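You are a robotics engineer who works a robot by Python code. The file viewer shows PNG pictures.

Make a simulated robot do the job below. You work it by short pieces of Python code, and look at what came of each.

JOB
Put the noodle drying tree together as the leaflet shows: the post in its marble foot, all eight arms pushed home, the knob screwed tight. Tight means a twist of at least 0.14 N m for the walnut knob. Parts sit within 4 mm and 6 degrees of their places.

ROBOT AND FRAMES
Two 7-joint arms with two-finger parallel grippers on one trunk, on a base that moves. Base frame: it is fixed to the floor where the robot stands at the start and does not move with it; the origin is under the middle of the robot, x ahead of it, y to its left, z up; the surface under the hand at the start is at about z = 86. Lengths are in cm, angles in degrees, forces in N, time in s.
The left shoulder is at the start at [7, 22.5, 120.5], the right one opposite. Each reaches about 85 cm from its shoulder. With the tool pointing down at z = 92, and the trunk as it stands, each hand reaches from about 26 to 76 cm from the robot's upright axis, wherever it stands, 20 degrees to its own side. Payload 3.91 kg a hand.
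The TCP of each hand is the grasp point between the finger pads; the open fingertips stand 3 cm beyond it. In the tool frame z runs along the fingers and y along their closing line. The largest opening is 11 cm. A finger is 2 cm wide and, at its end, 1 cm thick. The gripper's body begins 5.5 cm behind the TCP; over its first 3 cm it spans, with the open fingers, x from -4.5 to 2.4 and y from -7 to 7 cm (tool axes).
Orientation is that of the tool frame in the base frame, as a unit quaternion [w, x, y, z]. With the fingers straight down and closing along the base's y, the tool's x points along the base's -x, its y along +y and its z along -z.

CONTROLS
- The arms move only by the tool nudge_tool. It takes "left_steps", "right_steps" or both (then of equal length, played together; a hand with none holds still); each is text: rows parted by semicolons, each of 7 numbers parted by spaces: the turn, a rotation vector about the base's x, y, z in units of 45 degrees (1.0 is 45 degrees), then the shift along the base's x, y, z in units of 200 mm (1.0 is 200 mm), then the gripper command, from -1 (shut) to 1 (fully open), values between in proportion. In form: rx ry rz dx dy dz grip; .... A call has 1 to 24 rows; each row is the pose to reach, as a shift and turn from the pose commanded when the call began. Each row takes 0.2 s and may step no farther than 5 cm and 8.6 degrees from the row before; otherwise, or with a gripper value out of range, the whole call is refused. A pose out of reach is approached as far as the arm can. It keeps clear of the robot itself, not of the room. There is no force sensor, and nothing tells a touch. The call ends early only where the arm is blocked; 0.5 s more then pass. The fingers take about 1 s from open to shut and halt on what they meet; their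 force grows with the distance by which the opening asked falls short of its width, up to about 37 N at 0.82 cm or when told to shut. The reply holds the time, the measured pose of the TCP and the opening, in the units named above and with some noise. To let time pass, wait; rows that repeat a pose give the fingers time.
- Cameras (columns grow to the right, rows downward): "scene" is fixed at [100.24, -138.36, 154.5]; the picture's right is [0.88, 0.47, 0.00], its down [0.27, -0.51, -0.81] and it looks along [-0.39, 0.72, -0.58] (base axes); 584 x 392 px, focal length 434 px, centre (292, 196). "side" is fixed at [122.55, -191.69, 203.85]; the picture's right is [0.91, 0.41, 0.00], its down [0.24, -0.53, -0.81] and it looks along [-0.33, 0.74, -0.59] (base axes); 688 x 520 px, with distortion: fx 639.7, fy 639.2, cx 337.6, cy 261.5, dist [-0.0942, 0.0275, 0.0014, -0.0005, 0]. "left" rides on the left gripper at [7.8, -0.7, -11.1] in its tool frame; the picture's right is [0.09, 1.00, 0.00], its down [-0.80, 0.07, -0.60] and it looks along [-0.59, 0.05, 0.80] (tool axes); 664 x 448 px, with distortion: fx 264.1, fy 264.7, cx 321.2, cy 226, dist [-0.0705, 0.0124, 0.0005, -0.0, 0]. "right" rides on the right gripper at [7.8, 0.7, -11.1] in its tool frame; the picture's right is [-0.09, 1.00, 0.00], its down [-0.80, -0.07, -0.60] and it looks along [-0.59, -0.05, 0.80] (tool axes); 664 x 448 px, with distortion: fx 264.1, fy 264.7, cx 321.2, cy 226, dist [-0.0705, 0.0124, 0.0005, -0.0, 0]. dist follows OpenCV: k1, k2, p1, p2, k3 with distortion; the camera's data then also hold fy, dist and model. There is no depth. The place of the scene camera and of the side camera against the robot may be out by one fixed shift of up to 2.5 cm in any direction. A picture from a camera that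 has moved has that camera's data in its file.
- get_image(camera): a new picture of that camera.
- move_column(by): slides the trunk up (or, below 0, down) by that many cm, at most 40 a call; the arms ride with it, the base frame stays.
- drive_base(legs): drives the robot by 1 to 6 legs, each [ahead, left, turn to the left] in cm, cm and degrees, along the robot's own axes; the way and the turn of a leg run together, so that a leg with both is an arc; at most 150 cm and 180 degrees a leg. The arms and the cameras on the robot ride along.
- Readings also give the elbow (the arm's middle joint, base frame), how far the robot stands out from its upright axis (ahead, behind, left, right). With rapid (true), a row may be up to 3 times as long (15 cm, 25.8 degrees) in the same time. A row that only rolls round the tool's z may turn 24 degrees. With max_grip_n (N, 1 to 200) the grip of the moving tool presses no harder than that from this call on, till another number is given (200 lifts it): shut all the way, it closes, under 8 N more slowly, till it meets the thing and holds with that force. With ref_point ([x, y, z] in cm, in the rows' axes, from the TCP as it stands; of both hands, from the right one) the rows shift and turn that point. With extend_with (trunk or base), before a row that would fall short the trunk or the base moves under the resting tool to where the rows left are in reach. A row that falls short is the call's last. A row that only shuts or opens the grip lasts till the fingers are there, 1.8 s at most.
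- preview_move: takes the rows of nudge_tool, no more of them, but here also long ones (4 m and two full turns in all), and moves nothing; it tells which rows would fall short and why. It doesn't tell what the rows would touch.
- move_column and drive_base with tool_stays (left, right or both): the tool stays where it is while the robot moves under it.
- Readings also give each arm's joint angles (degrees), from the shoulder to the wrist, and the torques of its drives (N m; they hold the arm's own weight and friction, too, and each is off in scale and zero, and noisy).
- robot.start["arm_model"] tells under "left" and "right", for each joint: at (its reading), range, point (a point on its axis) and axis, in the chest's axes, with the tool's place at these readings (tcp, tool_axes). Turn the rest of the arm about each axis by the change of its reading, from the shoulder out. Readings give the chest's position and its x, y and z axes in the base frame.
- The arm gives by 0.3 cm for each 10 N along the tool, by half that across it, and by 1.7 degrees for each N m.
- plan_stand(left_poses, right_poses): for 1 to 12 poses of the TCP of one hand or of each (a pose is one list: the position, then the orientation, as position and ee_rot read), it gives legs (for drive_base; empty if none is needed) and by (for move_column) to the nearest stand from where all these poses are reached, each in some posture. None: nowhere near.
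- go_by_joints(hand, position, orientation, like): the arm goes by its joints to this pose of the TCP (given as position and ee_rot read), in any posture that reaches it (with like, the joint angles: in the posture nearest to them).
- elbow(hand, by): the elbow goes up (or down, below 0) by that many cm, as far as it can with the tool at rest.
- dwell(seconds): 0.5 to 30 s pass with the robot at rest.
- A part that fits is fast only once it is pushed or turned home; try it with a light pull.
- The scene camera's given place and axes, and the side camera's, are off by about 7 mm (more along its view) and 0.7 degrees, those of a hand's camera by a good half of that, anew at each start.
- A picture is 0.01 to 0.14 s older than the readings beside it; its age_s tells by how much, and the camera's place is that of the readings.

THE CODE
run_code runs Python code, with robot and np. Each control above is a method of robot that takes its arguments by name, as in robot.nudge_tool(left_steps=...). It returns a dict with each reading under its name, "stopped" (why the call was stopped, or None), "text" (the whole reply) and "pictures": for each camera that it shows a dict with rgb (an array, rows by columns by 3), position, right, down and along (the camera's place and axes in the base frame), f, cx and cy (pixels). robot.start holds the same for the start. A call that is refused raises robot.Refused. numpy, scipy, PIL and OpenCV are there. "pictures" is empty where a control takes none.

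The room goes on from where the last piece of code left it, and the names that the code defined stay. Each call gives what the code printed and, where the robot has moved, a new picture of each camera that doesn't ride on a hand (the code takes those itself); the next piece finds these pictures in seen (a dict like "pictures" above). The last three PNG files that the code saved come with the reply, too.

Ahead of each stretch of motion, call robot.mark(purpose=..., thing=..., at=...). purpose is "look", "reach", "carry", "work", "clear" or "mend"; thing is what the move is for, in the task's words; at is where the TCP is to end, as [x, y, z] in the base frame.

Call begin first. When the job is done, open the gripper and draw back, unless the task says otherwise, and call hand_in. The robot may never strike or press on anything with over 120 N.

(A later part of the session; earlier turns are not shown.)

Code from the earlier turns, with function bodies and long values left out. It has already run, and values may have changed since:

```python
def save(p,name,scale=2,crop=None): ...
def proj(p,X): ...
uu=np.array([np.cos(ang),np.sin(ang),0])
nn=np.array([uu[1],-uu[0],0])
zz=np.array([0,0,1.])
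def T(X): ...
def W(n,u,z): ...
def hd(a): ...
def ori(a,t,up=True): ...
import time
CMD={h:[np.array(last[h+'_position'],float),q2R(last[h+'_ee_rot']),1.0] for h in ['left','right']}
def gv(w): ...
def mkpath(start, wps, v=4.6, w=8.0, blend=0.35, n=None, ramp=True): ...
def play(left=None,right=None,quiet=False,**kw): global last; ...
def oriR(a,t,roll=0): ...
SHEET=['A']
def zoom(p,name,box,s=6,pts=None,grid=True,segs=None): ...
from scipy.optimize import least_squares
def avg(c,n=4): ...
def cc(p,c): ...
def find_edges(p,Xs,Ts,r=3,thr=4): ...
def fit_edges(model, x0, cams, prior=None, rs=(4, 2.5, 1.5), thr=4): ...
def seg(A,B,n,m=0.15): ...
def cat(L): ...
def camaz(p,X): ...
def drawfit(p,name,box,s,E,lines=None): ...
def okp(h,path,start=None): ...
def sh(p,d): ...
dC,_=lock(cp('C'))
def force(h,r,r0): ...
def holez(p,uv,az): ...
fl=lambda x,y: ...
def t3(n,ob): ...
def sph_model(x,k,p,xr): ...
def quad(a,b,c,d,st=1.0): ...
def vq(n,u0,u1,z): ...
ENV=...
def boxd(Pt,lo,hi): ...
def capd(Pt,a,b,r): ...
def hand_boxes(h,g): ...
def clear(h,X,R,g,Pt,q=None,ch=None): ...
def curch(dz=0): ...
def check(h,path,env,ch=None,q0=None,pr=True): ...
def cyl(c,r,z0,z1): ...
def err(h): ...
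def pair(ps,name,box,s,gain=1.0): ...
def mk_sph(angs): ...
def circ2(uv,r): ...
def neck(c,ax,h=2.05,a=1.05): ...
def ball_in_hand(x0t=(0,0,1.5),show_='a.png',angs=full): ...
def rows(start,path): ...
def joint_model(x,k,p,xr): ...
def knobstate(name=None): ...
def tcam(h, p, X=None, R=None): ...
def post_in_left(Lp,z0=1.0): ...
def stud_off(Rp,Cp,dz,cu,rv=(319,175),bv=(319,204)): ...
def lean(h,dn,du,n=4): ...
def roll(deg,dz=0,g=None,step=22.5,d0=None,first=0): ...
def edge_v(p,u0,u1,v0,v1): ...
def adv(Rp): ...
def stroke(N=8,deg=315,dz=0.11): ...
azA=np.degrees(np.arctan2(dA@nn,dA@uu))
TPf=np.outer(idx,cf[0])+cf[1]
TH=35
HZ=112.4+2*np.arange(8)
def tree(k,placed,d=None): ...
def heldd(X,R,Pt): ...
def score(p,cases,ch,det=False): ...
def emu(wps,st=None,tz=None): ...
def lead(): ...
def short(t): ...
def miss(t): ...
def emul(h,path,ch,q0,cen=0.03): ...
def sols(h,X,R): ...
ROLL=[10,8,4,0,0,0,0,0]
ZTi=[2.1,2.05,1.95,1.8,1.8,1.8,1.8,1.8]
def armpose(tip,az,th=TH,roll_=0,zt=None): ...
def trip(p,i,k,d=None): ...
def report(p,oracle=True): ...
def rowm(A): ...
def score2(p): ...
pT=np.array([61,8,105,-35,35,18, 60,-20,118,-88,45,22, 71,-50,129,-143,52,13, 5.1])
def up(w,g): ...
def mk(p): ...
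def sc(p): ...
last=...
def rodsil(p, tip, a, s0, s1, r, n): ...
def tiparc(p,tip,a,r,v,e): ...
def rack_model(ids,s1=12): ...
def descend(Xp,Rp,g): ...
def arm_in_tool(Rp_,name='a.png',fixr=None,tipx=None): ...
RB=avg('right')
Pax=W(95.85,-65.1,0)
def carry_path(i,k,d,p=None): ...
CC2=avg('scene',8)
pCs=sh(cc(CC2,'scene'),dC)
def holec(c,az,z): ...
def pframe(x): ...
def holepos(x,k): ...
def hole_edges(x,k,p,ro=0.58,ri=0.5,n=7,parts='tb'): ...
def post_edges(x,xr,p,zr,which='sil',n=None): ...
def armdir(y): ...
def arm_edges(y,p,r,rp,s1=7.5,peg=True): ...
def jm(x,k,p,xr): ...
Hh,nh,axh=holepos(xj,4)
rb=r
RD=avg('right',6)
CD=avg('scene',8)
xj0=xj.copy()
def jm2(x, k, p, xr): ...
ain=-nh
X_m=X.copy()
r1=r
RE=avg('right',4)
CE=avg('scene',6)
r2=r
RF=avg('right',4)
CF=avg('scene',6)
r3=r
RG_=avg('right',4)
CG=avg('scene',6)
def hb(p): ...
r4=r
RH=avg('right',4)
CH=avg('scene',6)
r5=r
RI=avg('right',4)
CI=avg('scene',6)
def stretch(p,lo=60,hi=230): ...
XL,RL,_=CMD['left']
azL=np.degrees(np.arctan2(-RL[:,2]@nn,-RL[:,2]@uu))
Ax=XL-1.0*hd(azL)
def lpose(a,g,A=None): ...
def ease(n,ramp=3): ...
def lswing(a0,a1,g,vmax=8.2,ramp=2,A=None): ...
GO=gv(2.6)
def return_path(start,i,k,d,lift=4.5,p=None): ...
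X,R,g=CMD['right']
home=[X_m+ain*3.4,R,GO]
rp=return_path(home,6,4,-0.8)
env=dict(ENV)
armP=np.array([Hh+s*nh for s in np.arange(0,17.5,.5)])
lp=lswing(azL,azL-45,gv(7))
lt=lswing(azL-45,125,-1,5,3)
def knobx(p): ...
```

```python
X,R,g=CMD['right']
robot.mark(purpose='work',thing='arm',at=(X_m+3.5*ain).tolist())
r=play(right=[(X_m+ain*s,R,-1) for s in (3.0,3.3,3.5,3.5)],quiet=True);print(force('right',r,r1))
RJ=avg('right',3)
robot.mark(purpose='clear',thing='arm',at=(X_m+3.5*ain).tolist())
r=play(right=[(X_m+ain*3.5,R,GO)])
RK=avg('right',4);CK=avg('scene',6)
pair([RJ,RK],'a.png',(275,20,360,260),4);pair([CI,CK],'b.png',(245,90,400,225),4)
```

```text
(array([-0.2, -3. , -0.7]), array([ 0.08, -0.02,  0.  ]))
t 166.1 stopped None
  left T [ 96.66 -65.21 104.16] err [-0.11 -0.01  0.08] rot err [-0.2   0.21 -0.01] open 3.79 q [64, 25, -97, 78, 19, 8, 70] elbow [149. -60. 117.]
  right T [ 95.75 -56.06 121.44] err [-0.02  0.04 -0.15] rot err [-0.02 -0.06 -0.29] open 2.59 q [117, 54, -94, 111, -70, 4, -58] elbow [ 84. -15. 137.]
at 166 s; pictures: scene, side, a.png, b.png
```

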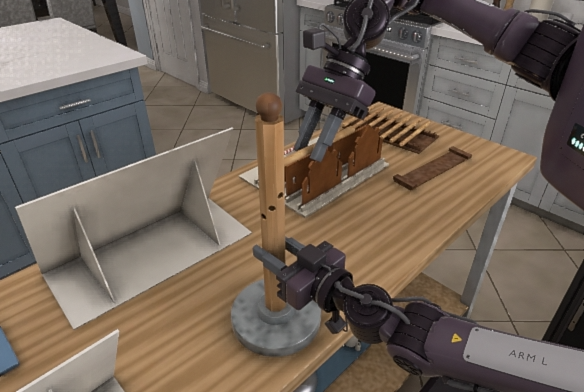

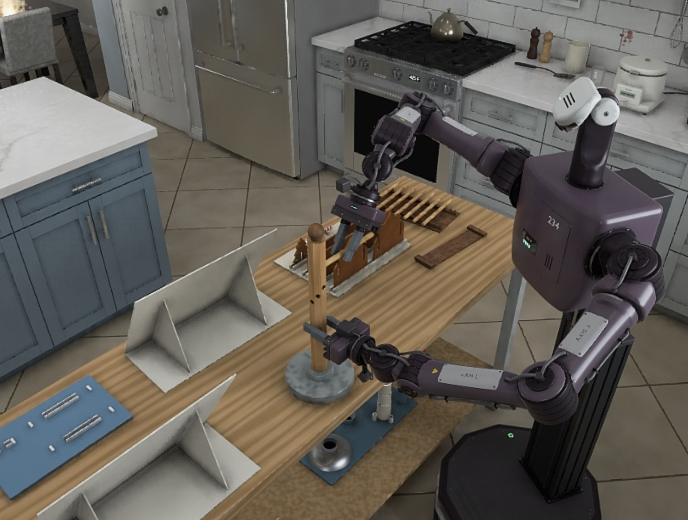

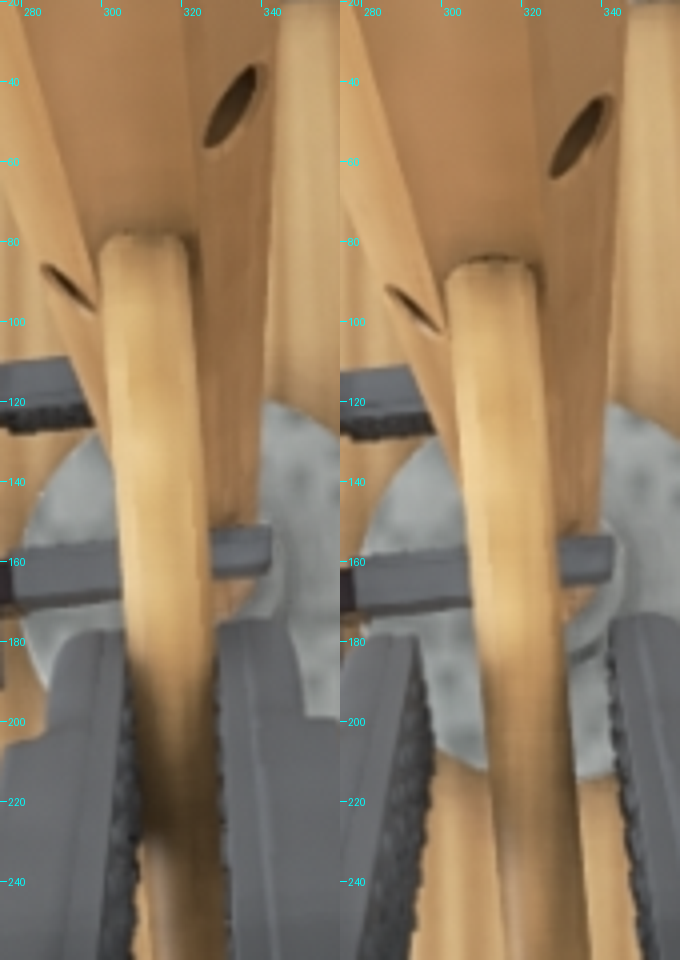

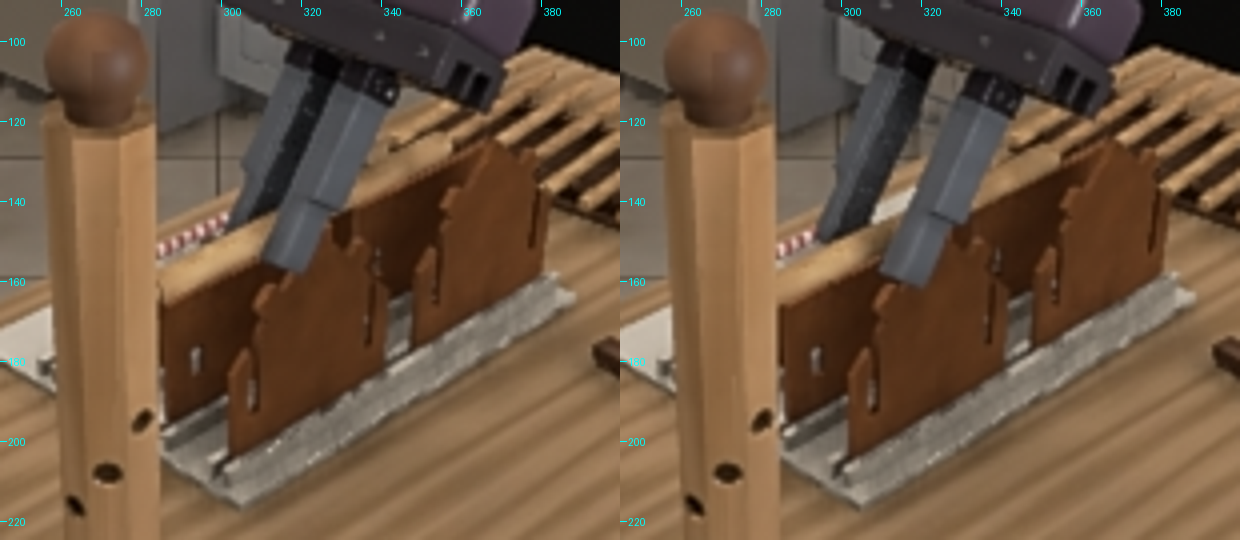

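```python
Xc3,Rc3,_=CMD['right'];pR3=tcam('right',RK,Xc3,Rc3);pC3=sh(cc(CK,'scene'),dC)
def am(x,k,p,xr):
    tip=Hh-2.8*nh+W(*x[:3]);a=-(np.cos(np.radians(x[4]))*hd(x[3])+np.sin(np.radians(x[4]))*zz)
    if k==0: return cat(rodsil(p,tip,a,3.3,8,0.616,16)[0])
    X_,T_=cat(rodsil(p,tip,a,4,7.5,0.616,8)[0]+rodsil(p,tip,a,14,19.5,0.616,10)[0]);return X_+W(*xj0[15:18]),T_
xa_,sd,E,md=fit_edges(am,np.r_[0,0,0,-1.2,-1.5],[pR3,pC3],prior=np.r_[.1,.01,.05,2,2],rs=(3,2,1.2),thr=3);print(xa_,sd,md)
drawfit(CK,'b.png',(270,110,370,180),9,E[1:])
pair([stretch(p) for p in (RJ,RK)],'a.png',(294,66,332,98),14)
```

```text
[-0.03 -0.   -0.02 -1.35 -1.8 ] [0.02 0.01 0.03 0.15 0.18] 0.12684501172993254
at 166 s; pictures: b.png, a.png
```

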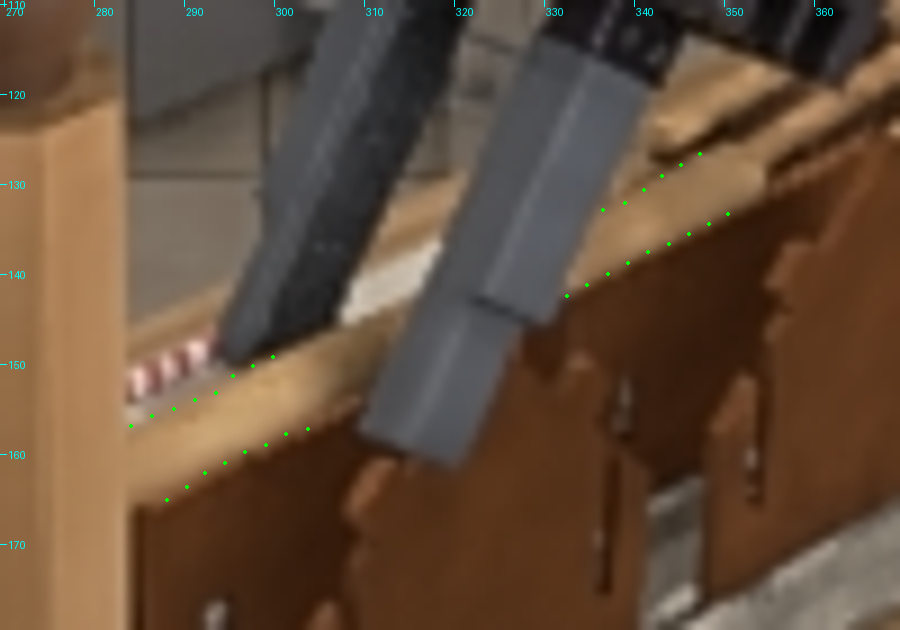

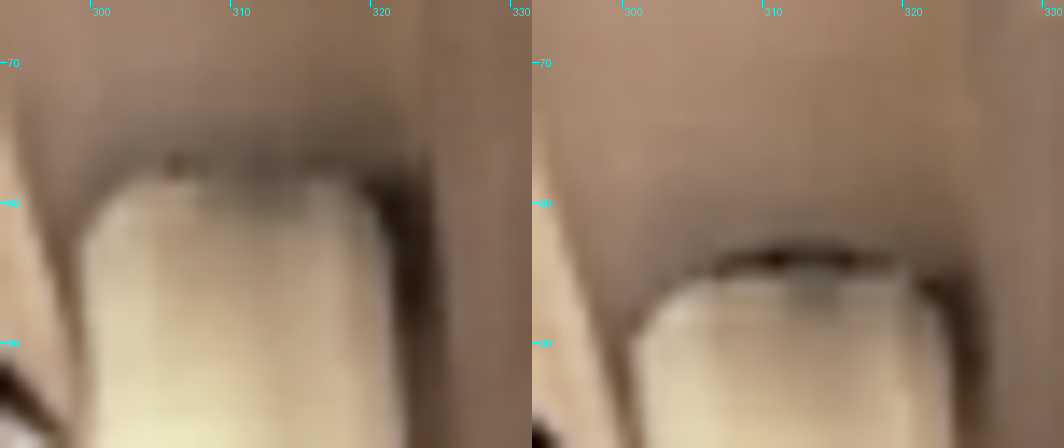

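```python
def lclose(a,A=None): return [lpose(a,gv(w),A) for w in (5.2,4.6,4.2,3.8,3.3)]+[lpose(a,-1,A)]
X,R,g=CMD['right']
rp=[(X-0.7*R[:,2],R,GO)]+return_path([X-0.7*R[:,2],R,GO],6,4,-0.8)
XL,RL,_=CMD['left']
lp=[(XL,RL,-1)]*3+[(XL,RL,gv(7))]*3+lswing(azL,43.8,gv(7))+lclose(43.8)
print(len(rp),len(lp))
if okp('right',rp) and okp('left',lp):
    robot.mark(purpose='reach',thing='arm',at=rp[-1][0].tolist())
    r=play(left=lp,right=rp)
    RA6=avg('right',4);L20=avg('left',4);C24=avg('scene',6)
    print(post_in_left(L20)[:2])
    save(RA6,'a.png',1.5);save(L20,'b.png',1.5)
```

```text
28 19
t 174.1 stopped None
  left T [ 96.29 -64.44 104.11] err [-0.17  0.05  0.03] rot err [-0.17 -0.49 -0.26] open 3.78 q [52, 8, -96, 78, 54, -40, 43] elbow [143. -55. 110.]
  right T [73.84 16.14 98.96] err [-0.08 -0.08 -0.08] rot err [-0.13  0.2  -0.  ] open 2.59 q [60, 125, -95, 98, -75, -18, 32] elbow [ 97.  13. 136.]
(array([-0.01,  0.98,  0.  ]), 0.11427039882793694)
at 174 s; pictures: scene, side, a.png, b.png
```

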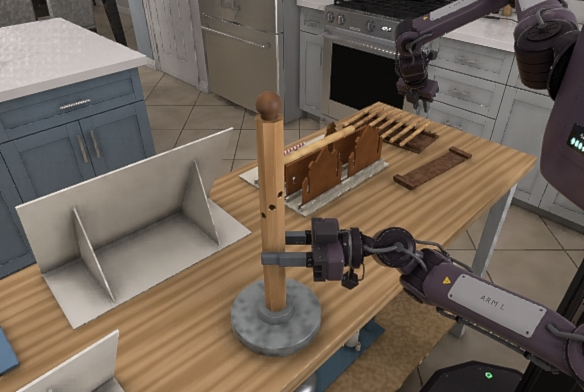

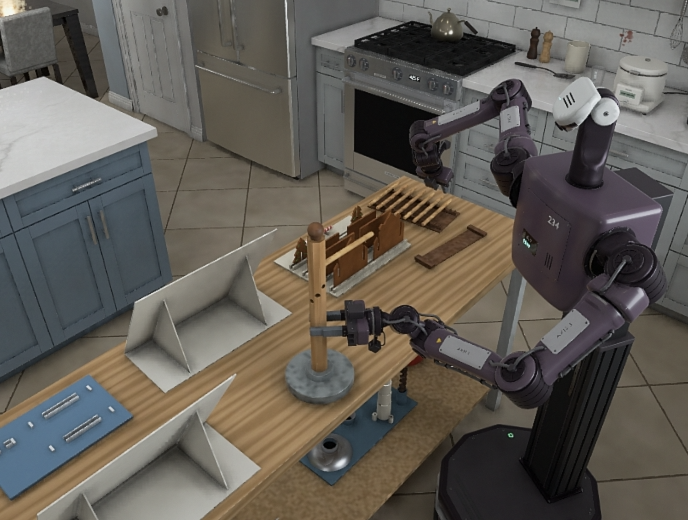

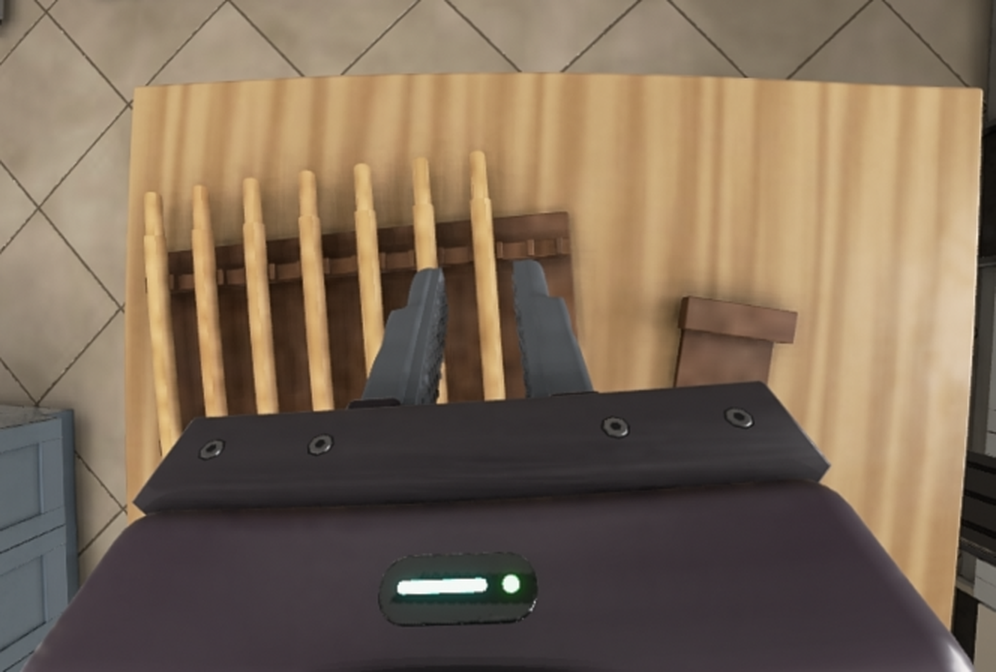

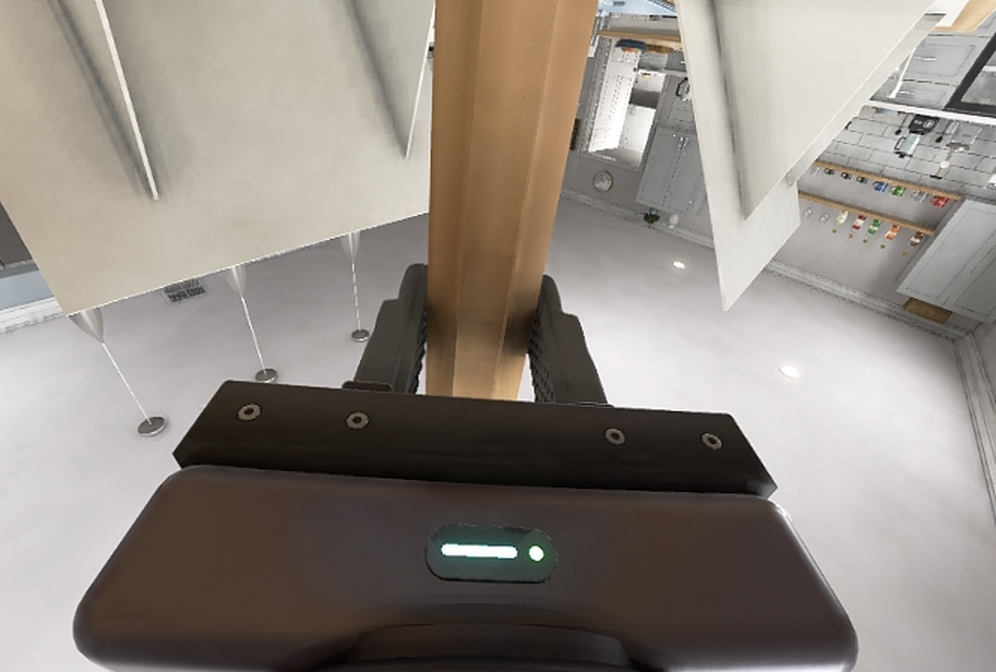

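```python
def rack_fit(pic,i,name=None):
    X,R,_=CMD['right'];p=tcam('right',pic,X,R);ids=[j for j in (i,i-1) if j>=0]
    x0=np.r_[azA,88.56,0.616,0.495,np.concatenate([T(TPf[j])[:2] for j in ids])]
    def m(x,k,p,xr):
        L=[];a=hd(x[0])
        for j,ii in enumerate(ids):
            tip=W(x[4+2*j],x[5+2*j],x[1]);l,v,e=rodsil(p,tip,a,3.2,13 if j==0 else 6,x[2],16 if j==0 else 5);L+=l+rodsil(p,tip,a,0.5,2.2,x[3],4)[0]+[tiparc(p,tip,a,x[3]*0.85,v,e)]
        return cat(L)
    x,sd,E,md=fit_edges(m,x0,[p],prior=np.r_[1,.01,.01,.01,np.ones(2*len(ids))],rs=(4,2.5,1.5),thr=3)
    print('az',x[0].round(2),'dtip',(x[4:]-x0[4:]).round(2),'md',round(md,2))
    if name: drawfit(pic,name,(240,80,400,280),5,E)
    return W(x[4],x[5],x[1]),x[0]
tip6,az6=rack_fit(RA6,6,'a.png')
```

```text
az -6.19 dtip [ 0.03  0.01  0.16 -0.01] md 0.06
at 174 s; pictures: a.png
```

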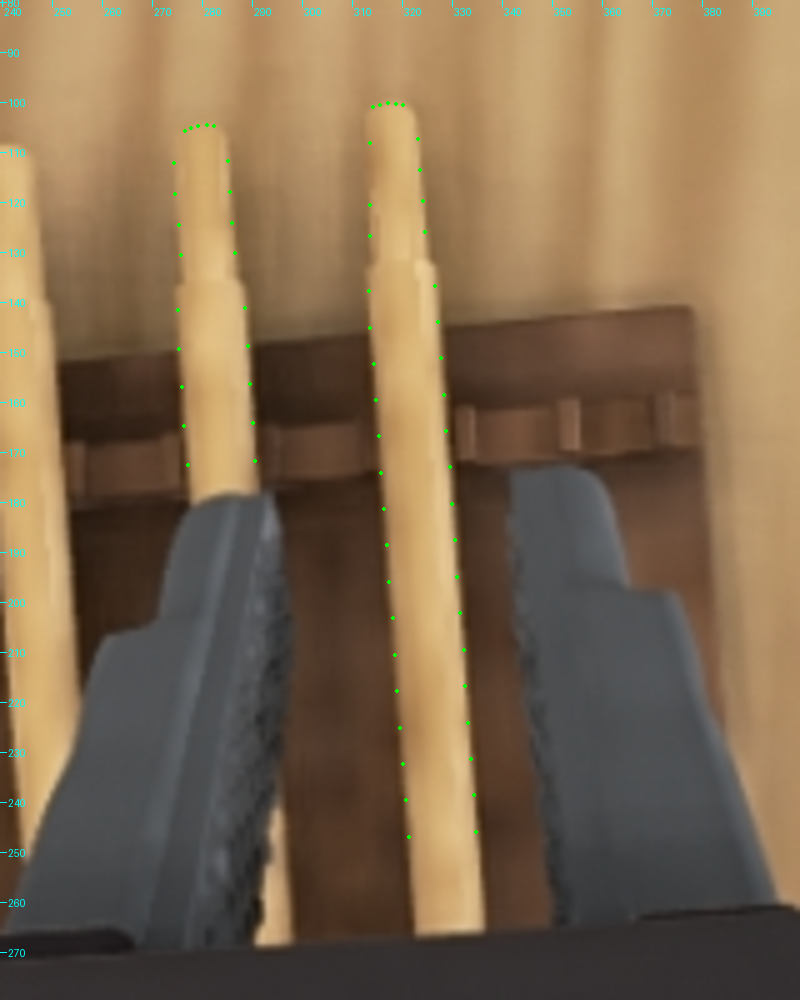

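```python
Xp,Rp=armpose(tip6,az6,TH,ROLL[6],ZTi[6])
rp=descend(Xp,Rp,GO);lt=[lpose(43.8+25*s,-1) for s in ease(8,3)]
r0=last
if okp('right',rp) and okp('left',lt):
    robot.mark(purpose='reach',thing='arm',at=Xp.tolist())
    r=play(left=lt,right=rp)
    print(np.round(r0['left_joint torques'],2),np.round(r['left_joint torques'],2))
    r=play(right=[(Xp,Rp,-1)])
    RB6=avg('right',4);L21=avg('left',4);C25=avg('scene',6)
    print(post_in_left(L21)[:2]);xa6=arm_in_tool(RB6,'a.png',fixr=np.array([1,1,.01,.3,2,.03,.03]))
    pair([C24,C25],'b.png',(215,85,385,365),3)
```

```text
t 176.5 stopped None
  left T [ 96.58 -64.83 104.03] err [-0.12  0.02 -0.05] rot err [ 0.23 -0.18  0.89] open 3.81 q [57, 22, -94, 85, 30, -17, 60] elbow [149. -59. 113.]
  right T [73.97 16.17 89.91] err [ 0.02 -0.06 -0.12] rot err [ 0.2   0.11 -0.03] open 2.59 q [55, 113, -108, 91, -60, -17, 38] elbow [ 92.  10. 134.]
[20.77 -5.57  5.29  6.51  1.22  0.96  0.15] [23.89 -1.44  7.52  5.22  2.18  1.   -0.14]
t 177.3 stopped None
  left T [ 96.58 -64.87 104.03] err [-0.12 -0.02 -0.05] rot err [ 0.23 -0.18  0.4 ] open 3.81 q [57, 22, -94, 85, 30, -17, 60] elbow [149. -59. 113.]
  right T [73.95 16.12 89.9 ] err [ 0.   -0.1  -0.13] rot err [ 0.02 -0.16 -0.11] open 1.08 q [55, 113, -108, 91, -60, -17, 38] elbow [ 92.  10. 134.]
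(array([-0.03,  0.94,  0.  ]), 0.0637664163992919)
arm in tool [7.834, 0.028, 7.249, 35.025, -0.03, 0.617, 0.498] 0.09
at 177 s; pictures: scene, side, a.png, b.png
```

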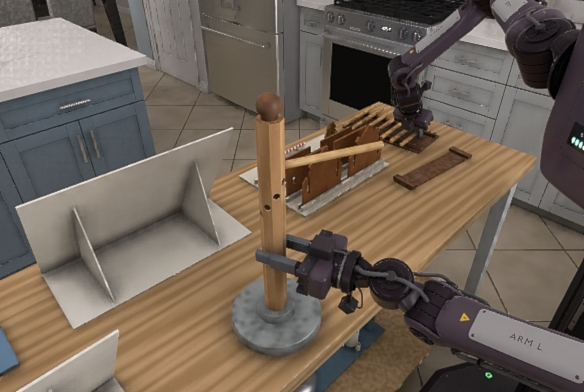

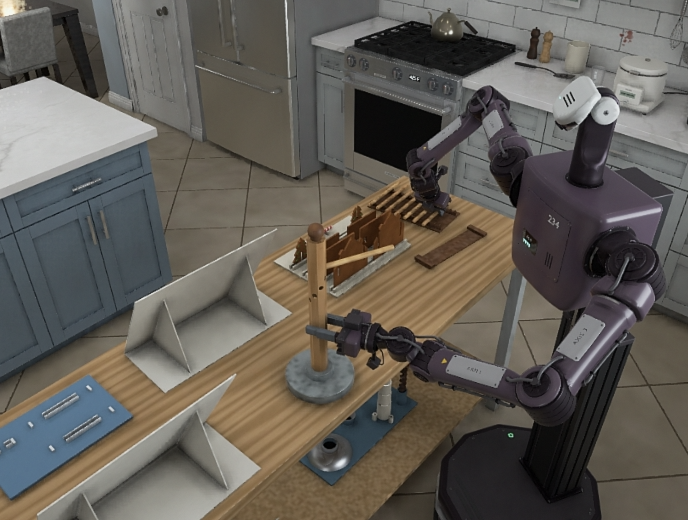

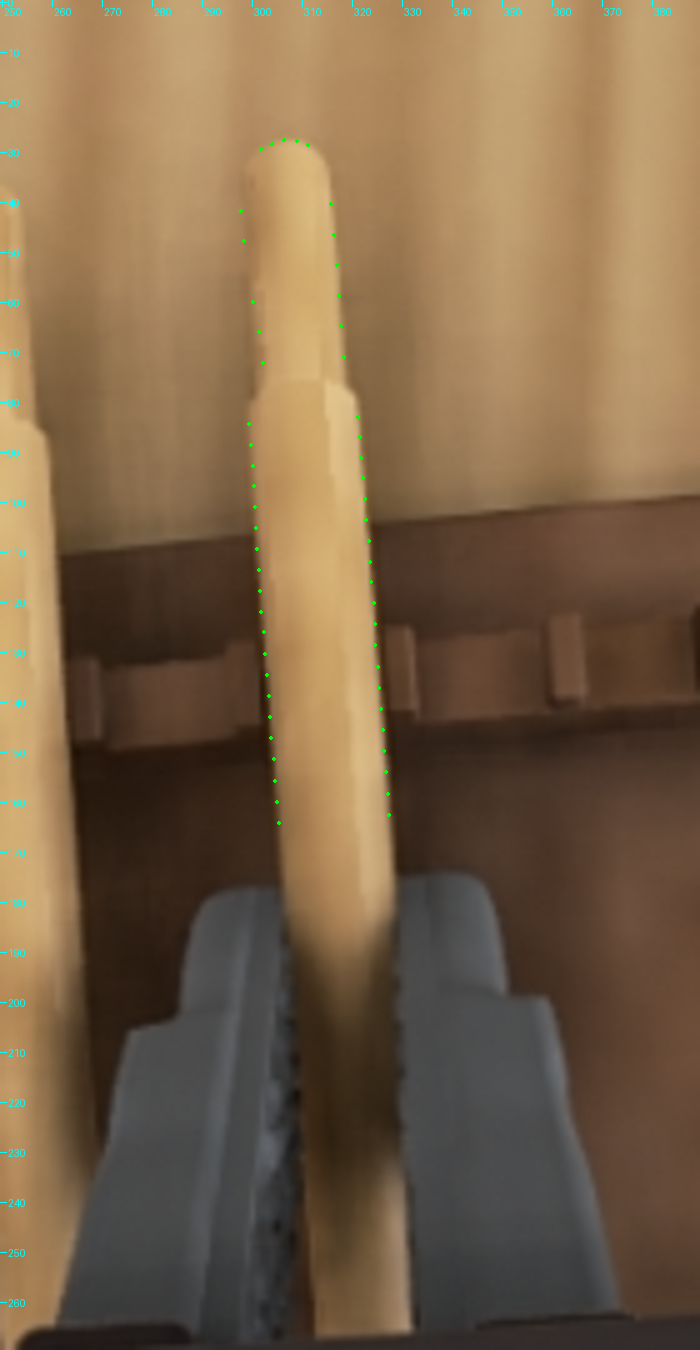

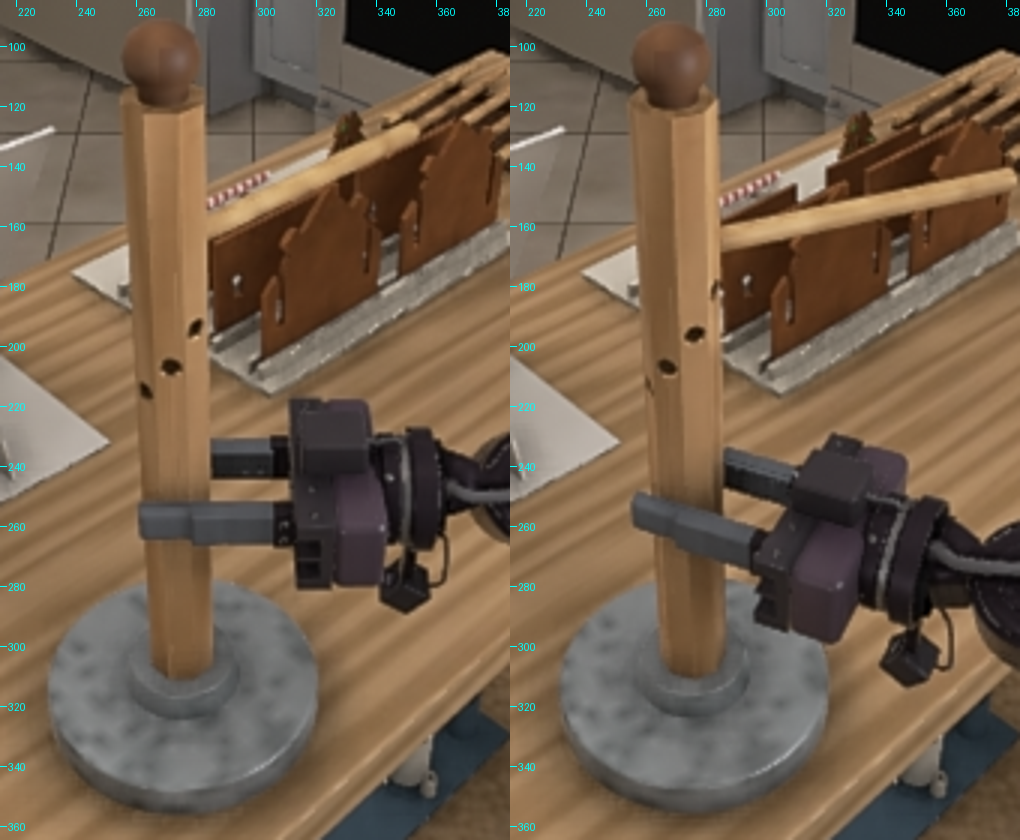

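```python
DZH=-0.27
def pose_for(tip,az,tl,pitch=0.0,roll_=0):
    # tool pose that puts the held arm's tip at `tip`, pointing along azimuth az; tl = fit of the arm in the tool
    R=oriR(az,TH-(tl[3]-TH)+pitch,roll_);return tip-R@np.asarray(tl[:3]),R
def carry2(i,k,d,tl,p=None,A0=None,gap=1.3):
    A=trip(pT if p is None else p,i,k,d);X,R,g=CMD['right'];A[1]=(X+5*zz,R,-1);c=(Pax if A0 is None else A0)*[1,1,0]
    A[-1]=(*pose_for(c+(1.9+gap)*hd(d)+(HZ[k]+DZH)*zz,d+180,tl),-1)
    return mkpath([X,R,-1],[(X+1.2*zz,R,-1)]+A[1:],v=4.6,w=8,blend=0.6)
def heldclear(path,Pt): 
    d=[heldd(X,R,Pt) for X,R,g in path];return round(float(min(d)),1),int(np.argmin(d))
Pax=W(95.85,-65.2,0)
rp=carry2(6,6,-10.2,xa6);lt=lswing(68.8,125.5,-1,5,3);print(len(rp),len(lt))
env=dict(ENV);env['tree']=tree(6,[4],-10.2)
check('right',rp,env);print({k:heldclear(rp[3:-3],v) for k,v in env.items()})
print(okp('right',rp),okp('left',lt),T(rp[-1][0]))
print([round(float(heldd(X,R,env['tree'])),1) for X,R,g in rp[-8:]])
```

```text
29 14
right margin -1 {'leaf1': (15.8, 18, 1), 'leaf2': (41.2, 28, 0), 'ginger': (8.3, 0, 6), 'table': (1.8, 0, 0), 'tree': (9.3, 28, 1)} 
{'leaf1': (16.8, 16), 'leaf2': (37.7, 22), 'ginger': (6.3, 2), 'table': (11.0, 0), 'tree': (3.9, 22)}
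True True [ 93.44 -51.64 125.58]
[22.8, 18.6, 13.7, 8.5, 3.9, 1.9, 0.9, 0.7]
at 177 s; pictures: scene, side
```

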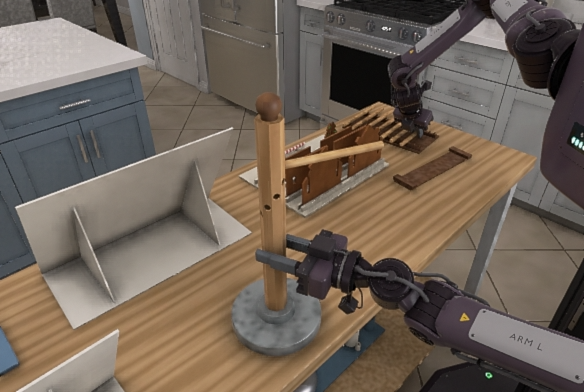

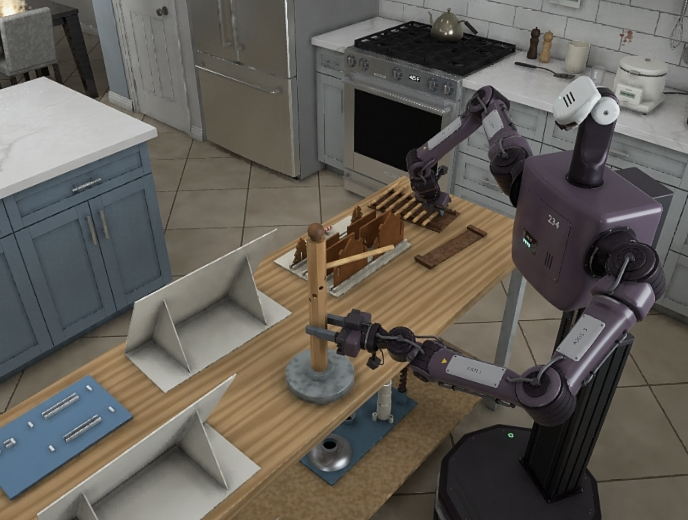

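```python
rp=carry2(6,6,-10.2,xa6,gap=1.5)
robot.mark(purpose='carry',thing='arm',at=rp[-1][0].tolist())
r=play(left=lt,right=rp);rb=r
RC6=avg('right',6);CC6=avg('scene',8)
zoom(RC6,'a.png',(260,0,360,100),9);zoom(CC6,'b.png',(240,85,360,235),7)
```

```text
t 184.2 stopped None
  left T [ 96.31 -66.15 104.18] err [-0.28 -0.36  0.1 ] rot err [ 0.05 -0.17  0.95] open 3.86 q [68, 8, -97, 38, 12, 65, 78] elbow [141. -58. 117.]
  right T [ 93.39 -51.46 125.51] err [-0.01 -0.02 -0.07] rot err [-0.09 -0.34  0.04] open 1.08 q [127, 63, -98, 112, -71, 17, -71] elbow [ 84.  -9. 138.]
at 184 s; pictures: scene, side, a.png, b.png
```

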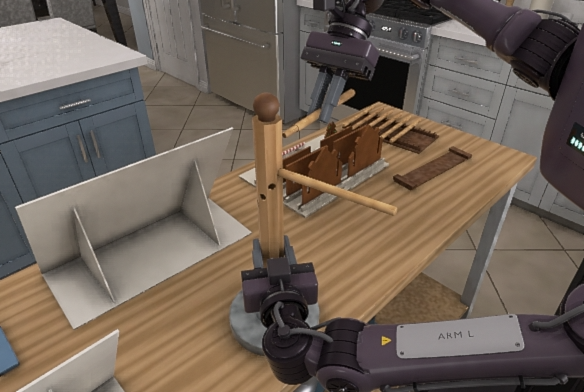

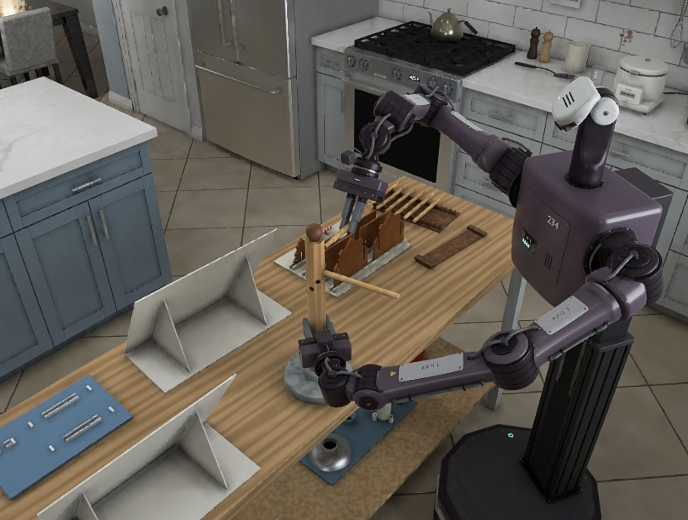

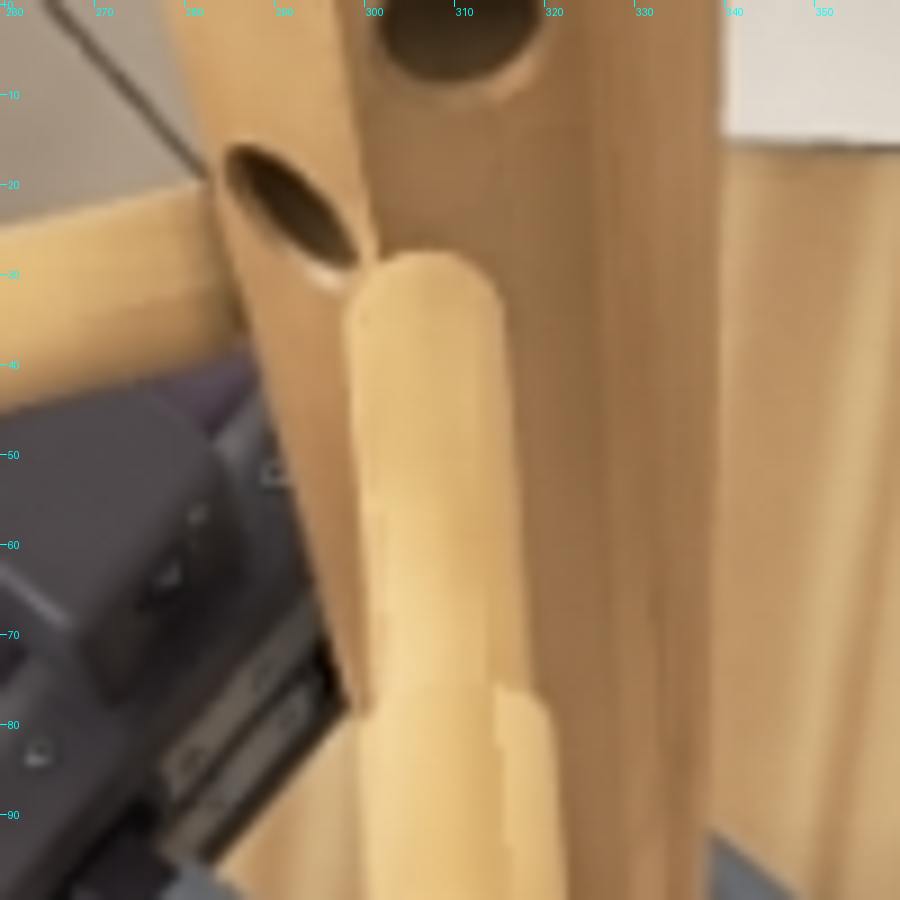

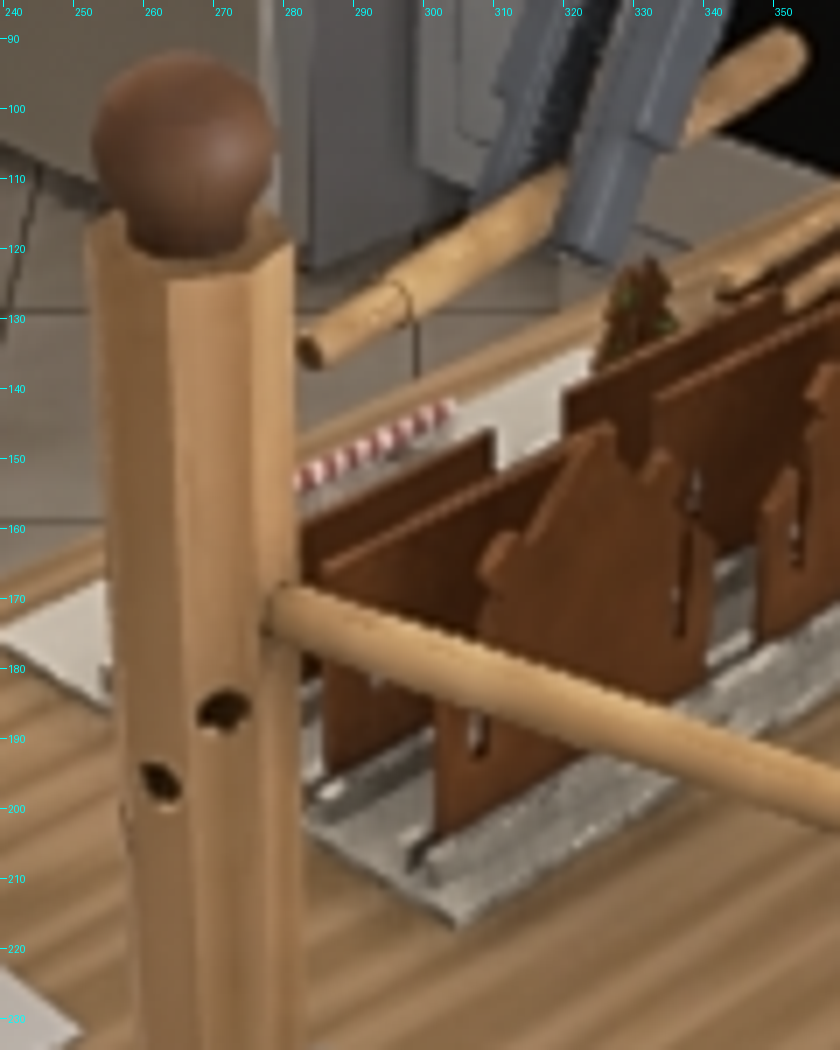

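```python
def top_edges(x,xr,p,ztop):
    c,ax,f=pframe(x);Rv=1.9/np.cos(np.pi/8);a=camaz(p,W(xr[0],xr[1],120));L=[]
    for j in range(8):
        az=xr[3]+45*j
        if abs((az-a+180)%360-180)<55:
            aa=x[3]+45*j;L.append(seg(c+Rv*f(aa-22.5)+(ztop-120)*ax,c+Rv*f(aa+22.5)+(ztop-120)*ax,4,.2))
    return L
def face_edges(x,xr,p,zr,n=8):
    a=camaz(p,W(xr[0],xr[1],120));ids=[i for i in range(8) if abs((xr[3]+22.5+45*i-a+180)%360-180)<50]
    return post_edges(x,xr,p,zr,ids,n)
def mt(x,k,p,xr):
    X_,T_=cat(top_edges(xj0[:6],xj0[:6],p,x[0]));return X_+W(*xj0[15:18]),T_
xt,sd,E,md=fit_edges(mt,[128.4],[pCs],rs=(3,2,1.2),thr=3);print('ztop',xt,sd,md);ZTOP=xt[0]
SC0=xj0[15:18].copy()
def vis(xr,j,p,lim):
    H,n_,ax=holepos(xr,j);v=p['position']-H;v[2]=0;return np.degrees(np.arccos(v@n_/np.linalg.norm(v)))<lim
def joint(k,placed,d,tl,Rpic,Cpic,xp0=None,tipvis=True,draw=True):
    X,R,_=CMD['right'];pR=tcam('right',Rpic,X,R);pC=sh(cc(Cpic,'scene'),dC)
    tp=X+R@np.asarray(tl[:3]);t=np.radians(tl[3]);a=-(R@np.array([np.cos(t),np.radians(tl[4]),np.sin(t)]));aaz=np.degrees(np.arctan2(a@nn,a@uu));ap=np.degrees(np.arcsin(a[2]))
    xp0=np.r_[T(Pax)[:2],-0.25,d+45*(k-4),0,0] if xp0 is None else np.array(xp0)
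    def sc(P_,Pr,p):
        L=post_edges(P_,Pr,p,(110,127.5),'sil')+top_edges(P_,Pr,p,ZTOP)+face_edges(P_,Pr,p,(121,127.5))
        for j in range(8):
            if j not in placed and vis(Pr,j,p,60): L+=hole_edges(P_,j,p,0.56,0.503,5)
        return L
    def m1(x,kk,p,xr):
        X_,T_=cat(post_edges(x,xr,p,(110,127.5),'sil'));return X_+W(*SC0),T_
    x1,_,_,_=fit_edges(m1,xp0,[pC],prior=np.r_[.5,.5,.01,.1,.7,.7],rs=(5,3),thr=3)
    def m2(x,kk,p,xr):
        X_,T_=cat(sc(x,xr,p));return X_+W(*SC0),T_
    x1,_,_,_=fit_edges(m2,x1,[pC],prior=np.r_[.5,.5,.3,3,.7,.7],rs=(2.5,1.5),thr=3)
    z=HZ[k]
    def m3(x,kk,p,xr):
        P_=x[:6];Pr=xr[:6];y=x[6:11]
        if kk==0:
            L=arm_edges(y,p,0.616,0.495,7.5)+hole_edges(P_,k,p,0.56,0.503,9,'tb' if tipvis else 't')
            for j in (k-1,k+1):
                if 0<=j<8 and j not in placed: L+=hole_edges(P_,j,p,0.56,0.503)
            L+=post_edges(P_,Pr,p,(z-7,z+1),'r',16)+post_edges(P_,Pr,p,(z-2.5,z+.5),'l',6)+post_edges(P_,Pr,p,(z-2.5,z+1),[(4-k)%8],7)
            return cat(L)
        tip=W(*y[:3]);aa=armdir(y);L=sc(P_,Pr,p)+rodsil(p,tip,aa,3.2,7,0.616,12)[0]+rodsil(p,tip,aa,15,19.5,0.616,6)[0]
        if tipvis:
            l,v,e=rodsil(p,tip,aa,0.6,2.3,0.495,5);L+=l
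        X_,T_=cat(L);return X_+W(*x[11:14]),T_
    x0=np.r_[x1,T(tp),aaz,ap,SC0]
    pr_=np.r_[.5,.5,.3,3,.7,.7, .2,.2,.2,1,1, .15,.15,.15]
    x,sd,E,md=fit_edges(m3,x0,[pR,pC],prior=pr_,rs=(6,4,2.5,1.5,1.2),thr=3) if False else fit2(m3,x0,[pR,pC],pr_)
    H,n_,ax=holepos(x,k);tip=W(*x[6:9]);dd=H-tip;e=np.cross(n_,ax)
    print('post',x[:6].round(2).tolist(),'hole az',round(x[3]-45*(k-4),1),'hole pitch',np.degrees(np.arcsin(n_[2])).round(2),'| arm az,pitch',x[9:11].round(2),'tip in tool',(R.T@(tip-X)).round(2),'sc',x[11:14].round(2),'md',round(md,2))
    print('gap',round(-dd@n_,2),'side',round(dd@e,3),'up',round(dd@ax,3),'sd z',sd[[2,8]].round(2))
    if draw:
        drawfit(Rpic,'a.png',(260,0,360,110),8,E[:1]);drawfit(Cpic,'b.png',(240,85,370,250),6,E[1:])
    return x,H,n_,tip
def fit2(model,x0,cams,prior,rs=((6,2),(4,2),(2.5,1.5),(1.5,1.2),(1.2,1.2)),thr=3):
    x=np.array(x0,float)
    for rr in rs:
        xr=x.copy();E=[find_edges(p,*model(x,k,p,xr),r=rr[k],thr=thr) for k,p in enumerate(cams)]
        def fun(y): return np.concatenate([(((proj(p,model(y,k,p,xr)[0])-e[0])*e[1]).sum(1)*e[2])/0.3 for k,(p,e) in enumerate(zip(cams,E))]+[(y-x0)/prior])
        s=least_squares(fun,x,loss='cauchy',max_nfev=25);x=s.x
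    return x,np.sqrt(np.diag(np.linalg.pinv(s.jac.T@s.jac))),E,float(np.median(np.abs(s.fun[s.fun!=0]))*0.3)
t0=time.time();x6,H6,n6,tp6=joint(6,[4],-12,xa6,RC6,CC6);print(time.time()-t0)
```

```text
ztop [128.48] [0.02] 0.03865502199647874
post [94.67, -64.93, -0.4, 78.56, 1.24, -0.87] hole az -11.4 hole pitch 1.1 | arm az,pitch [-10.1   -0.54] tip in tool [7.85 0.03 7.25] sc [-0.35  0.46  0.07] md 0.17
gap 1.07 side -1.092 up -0.104 sd z [0.07 0.06]
8.23616623878479
at 184 s; pictures: a.png, b.png
```

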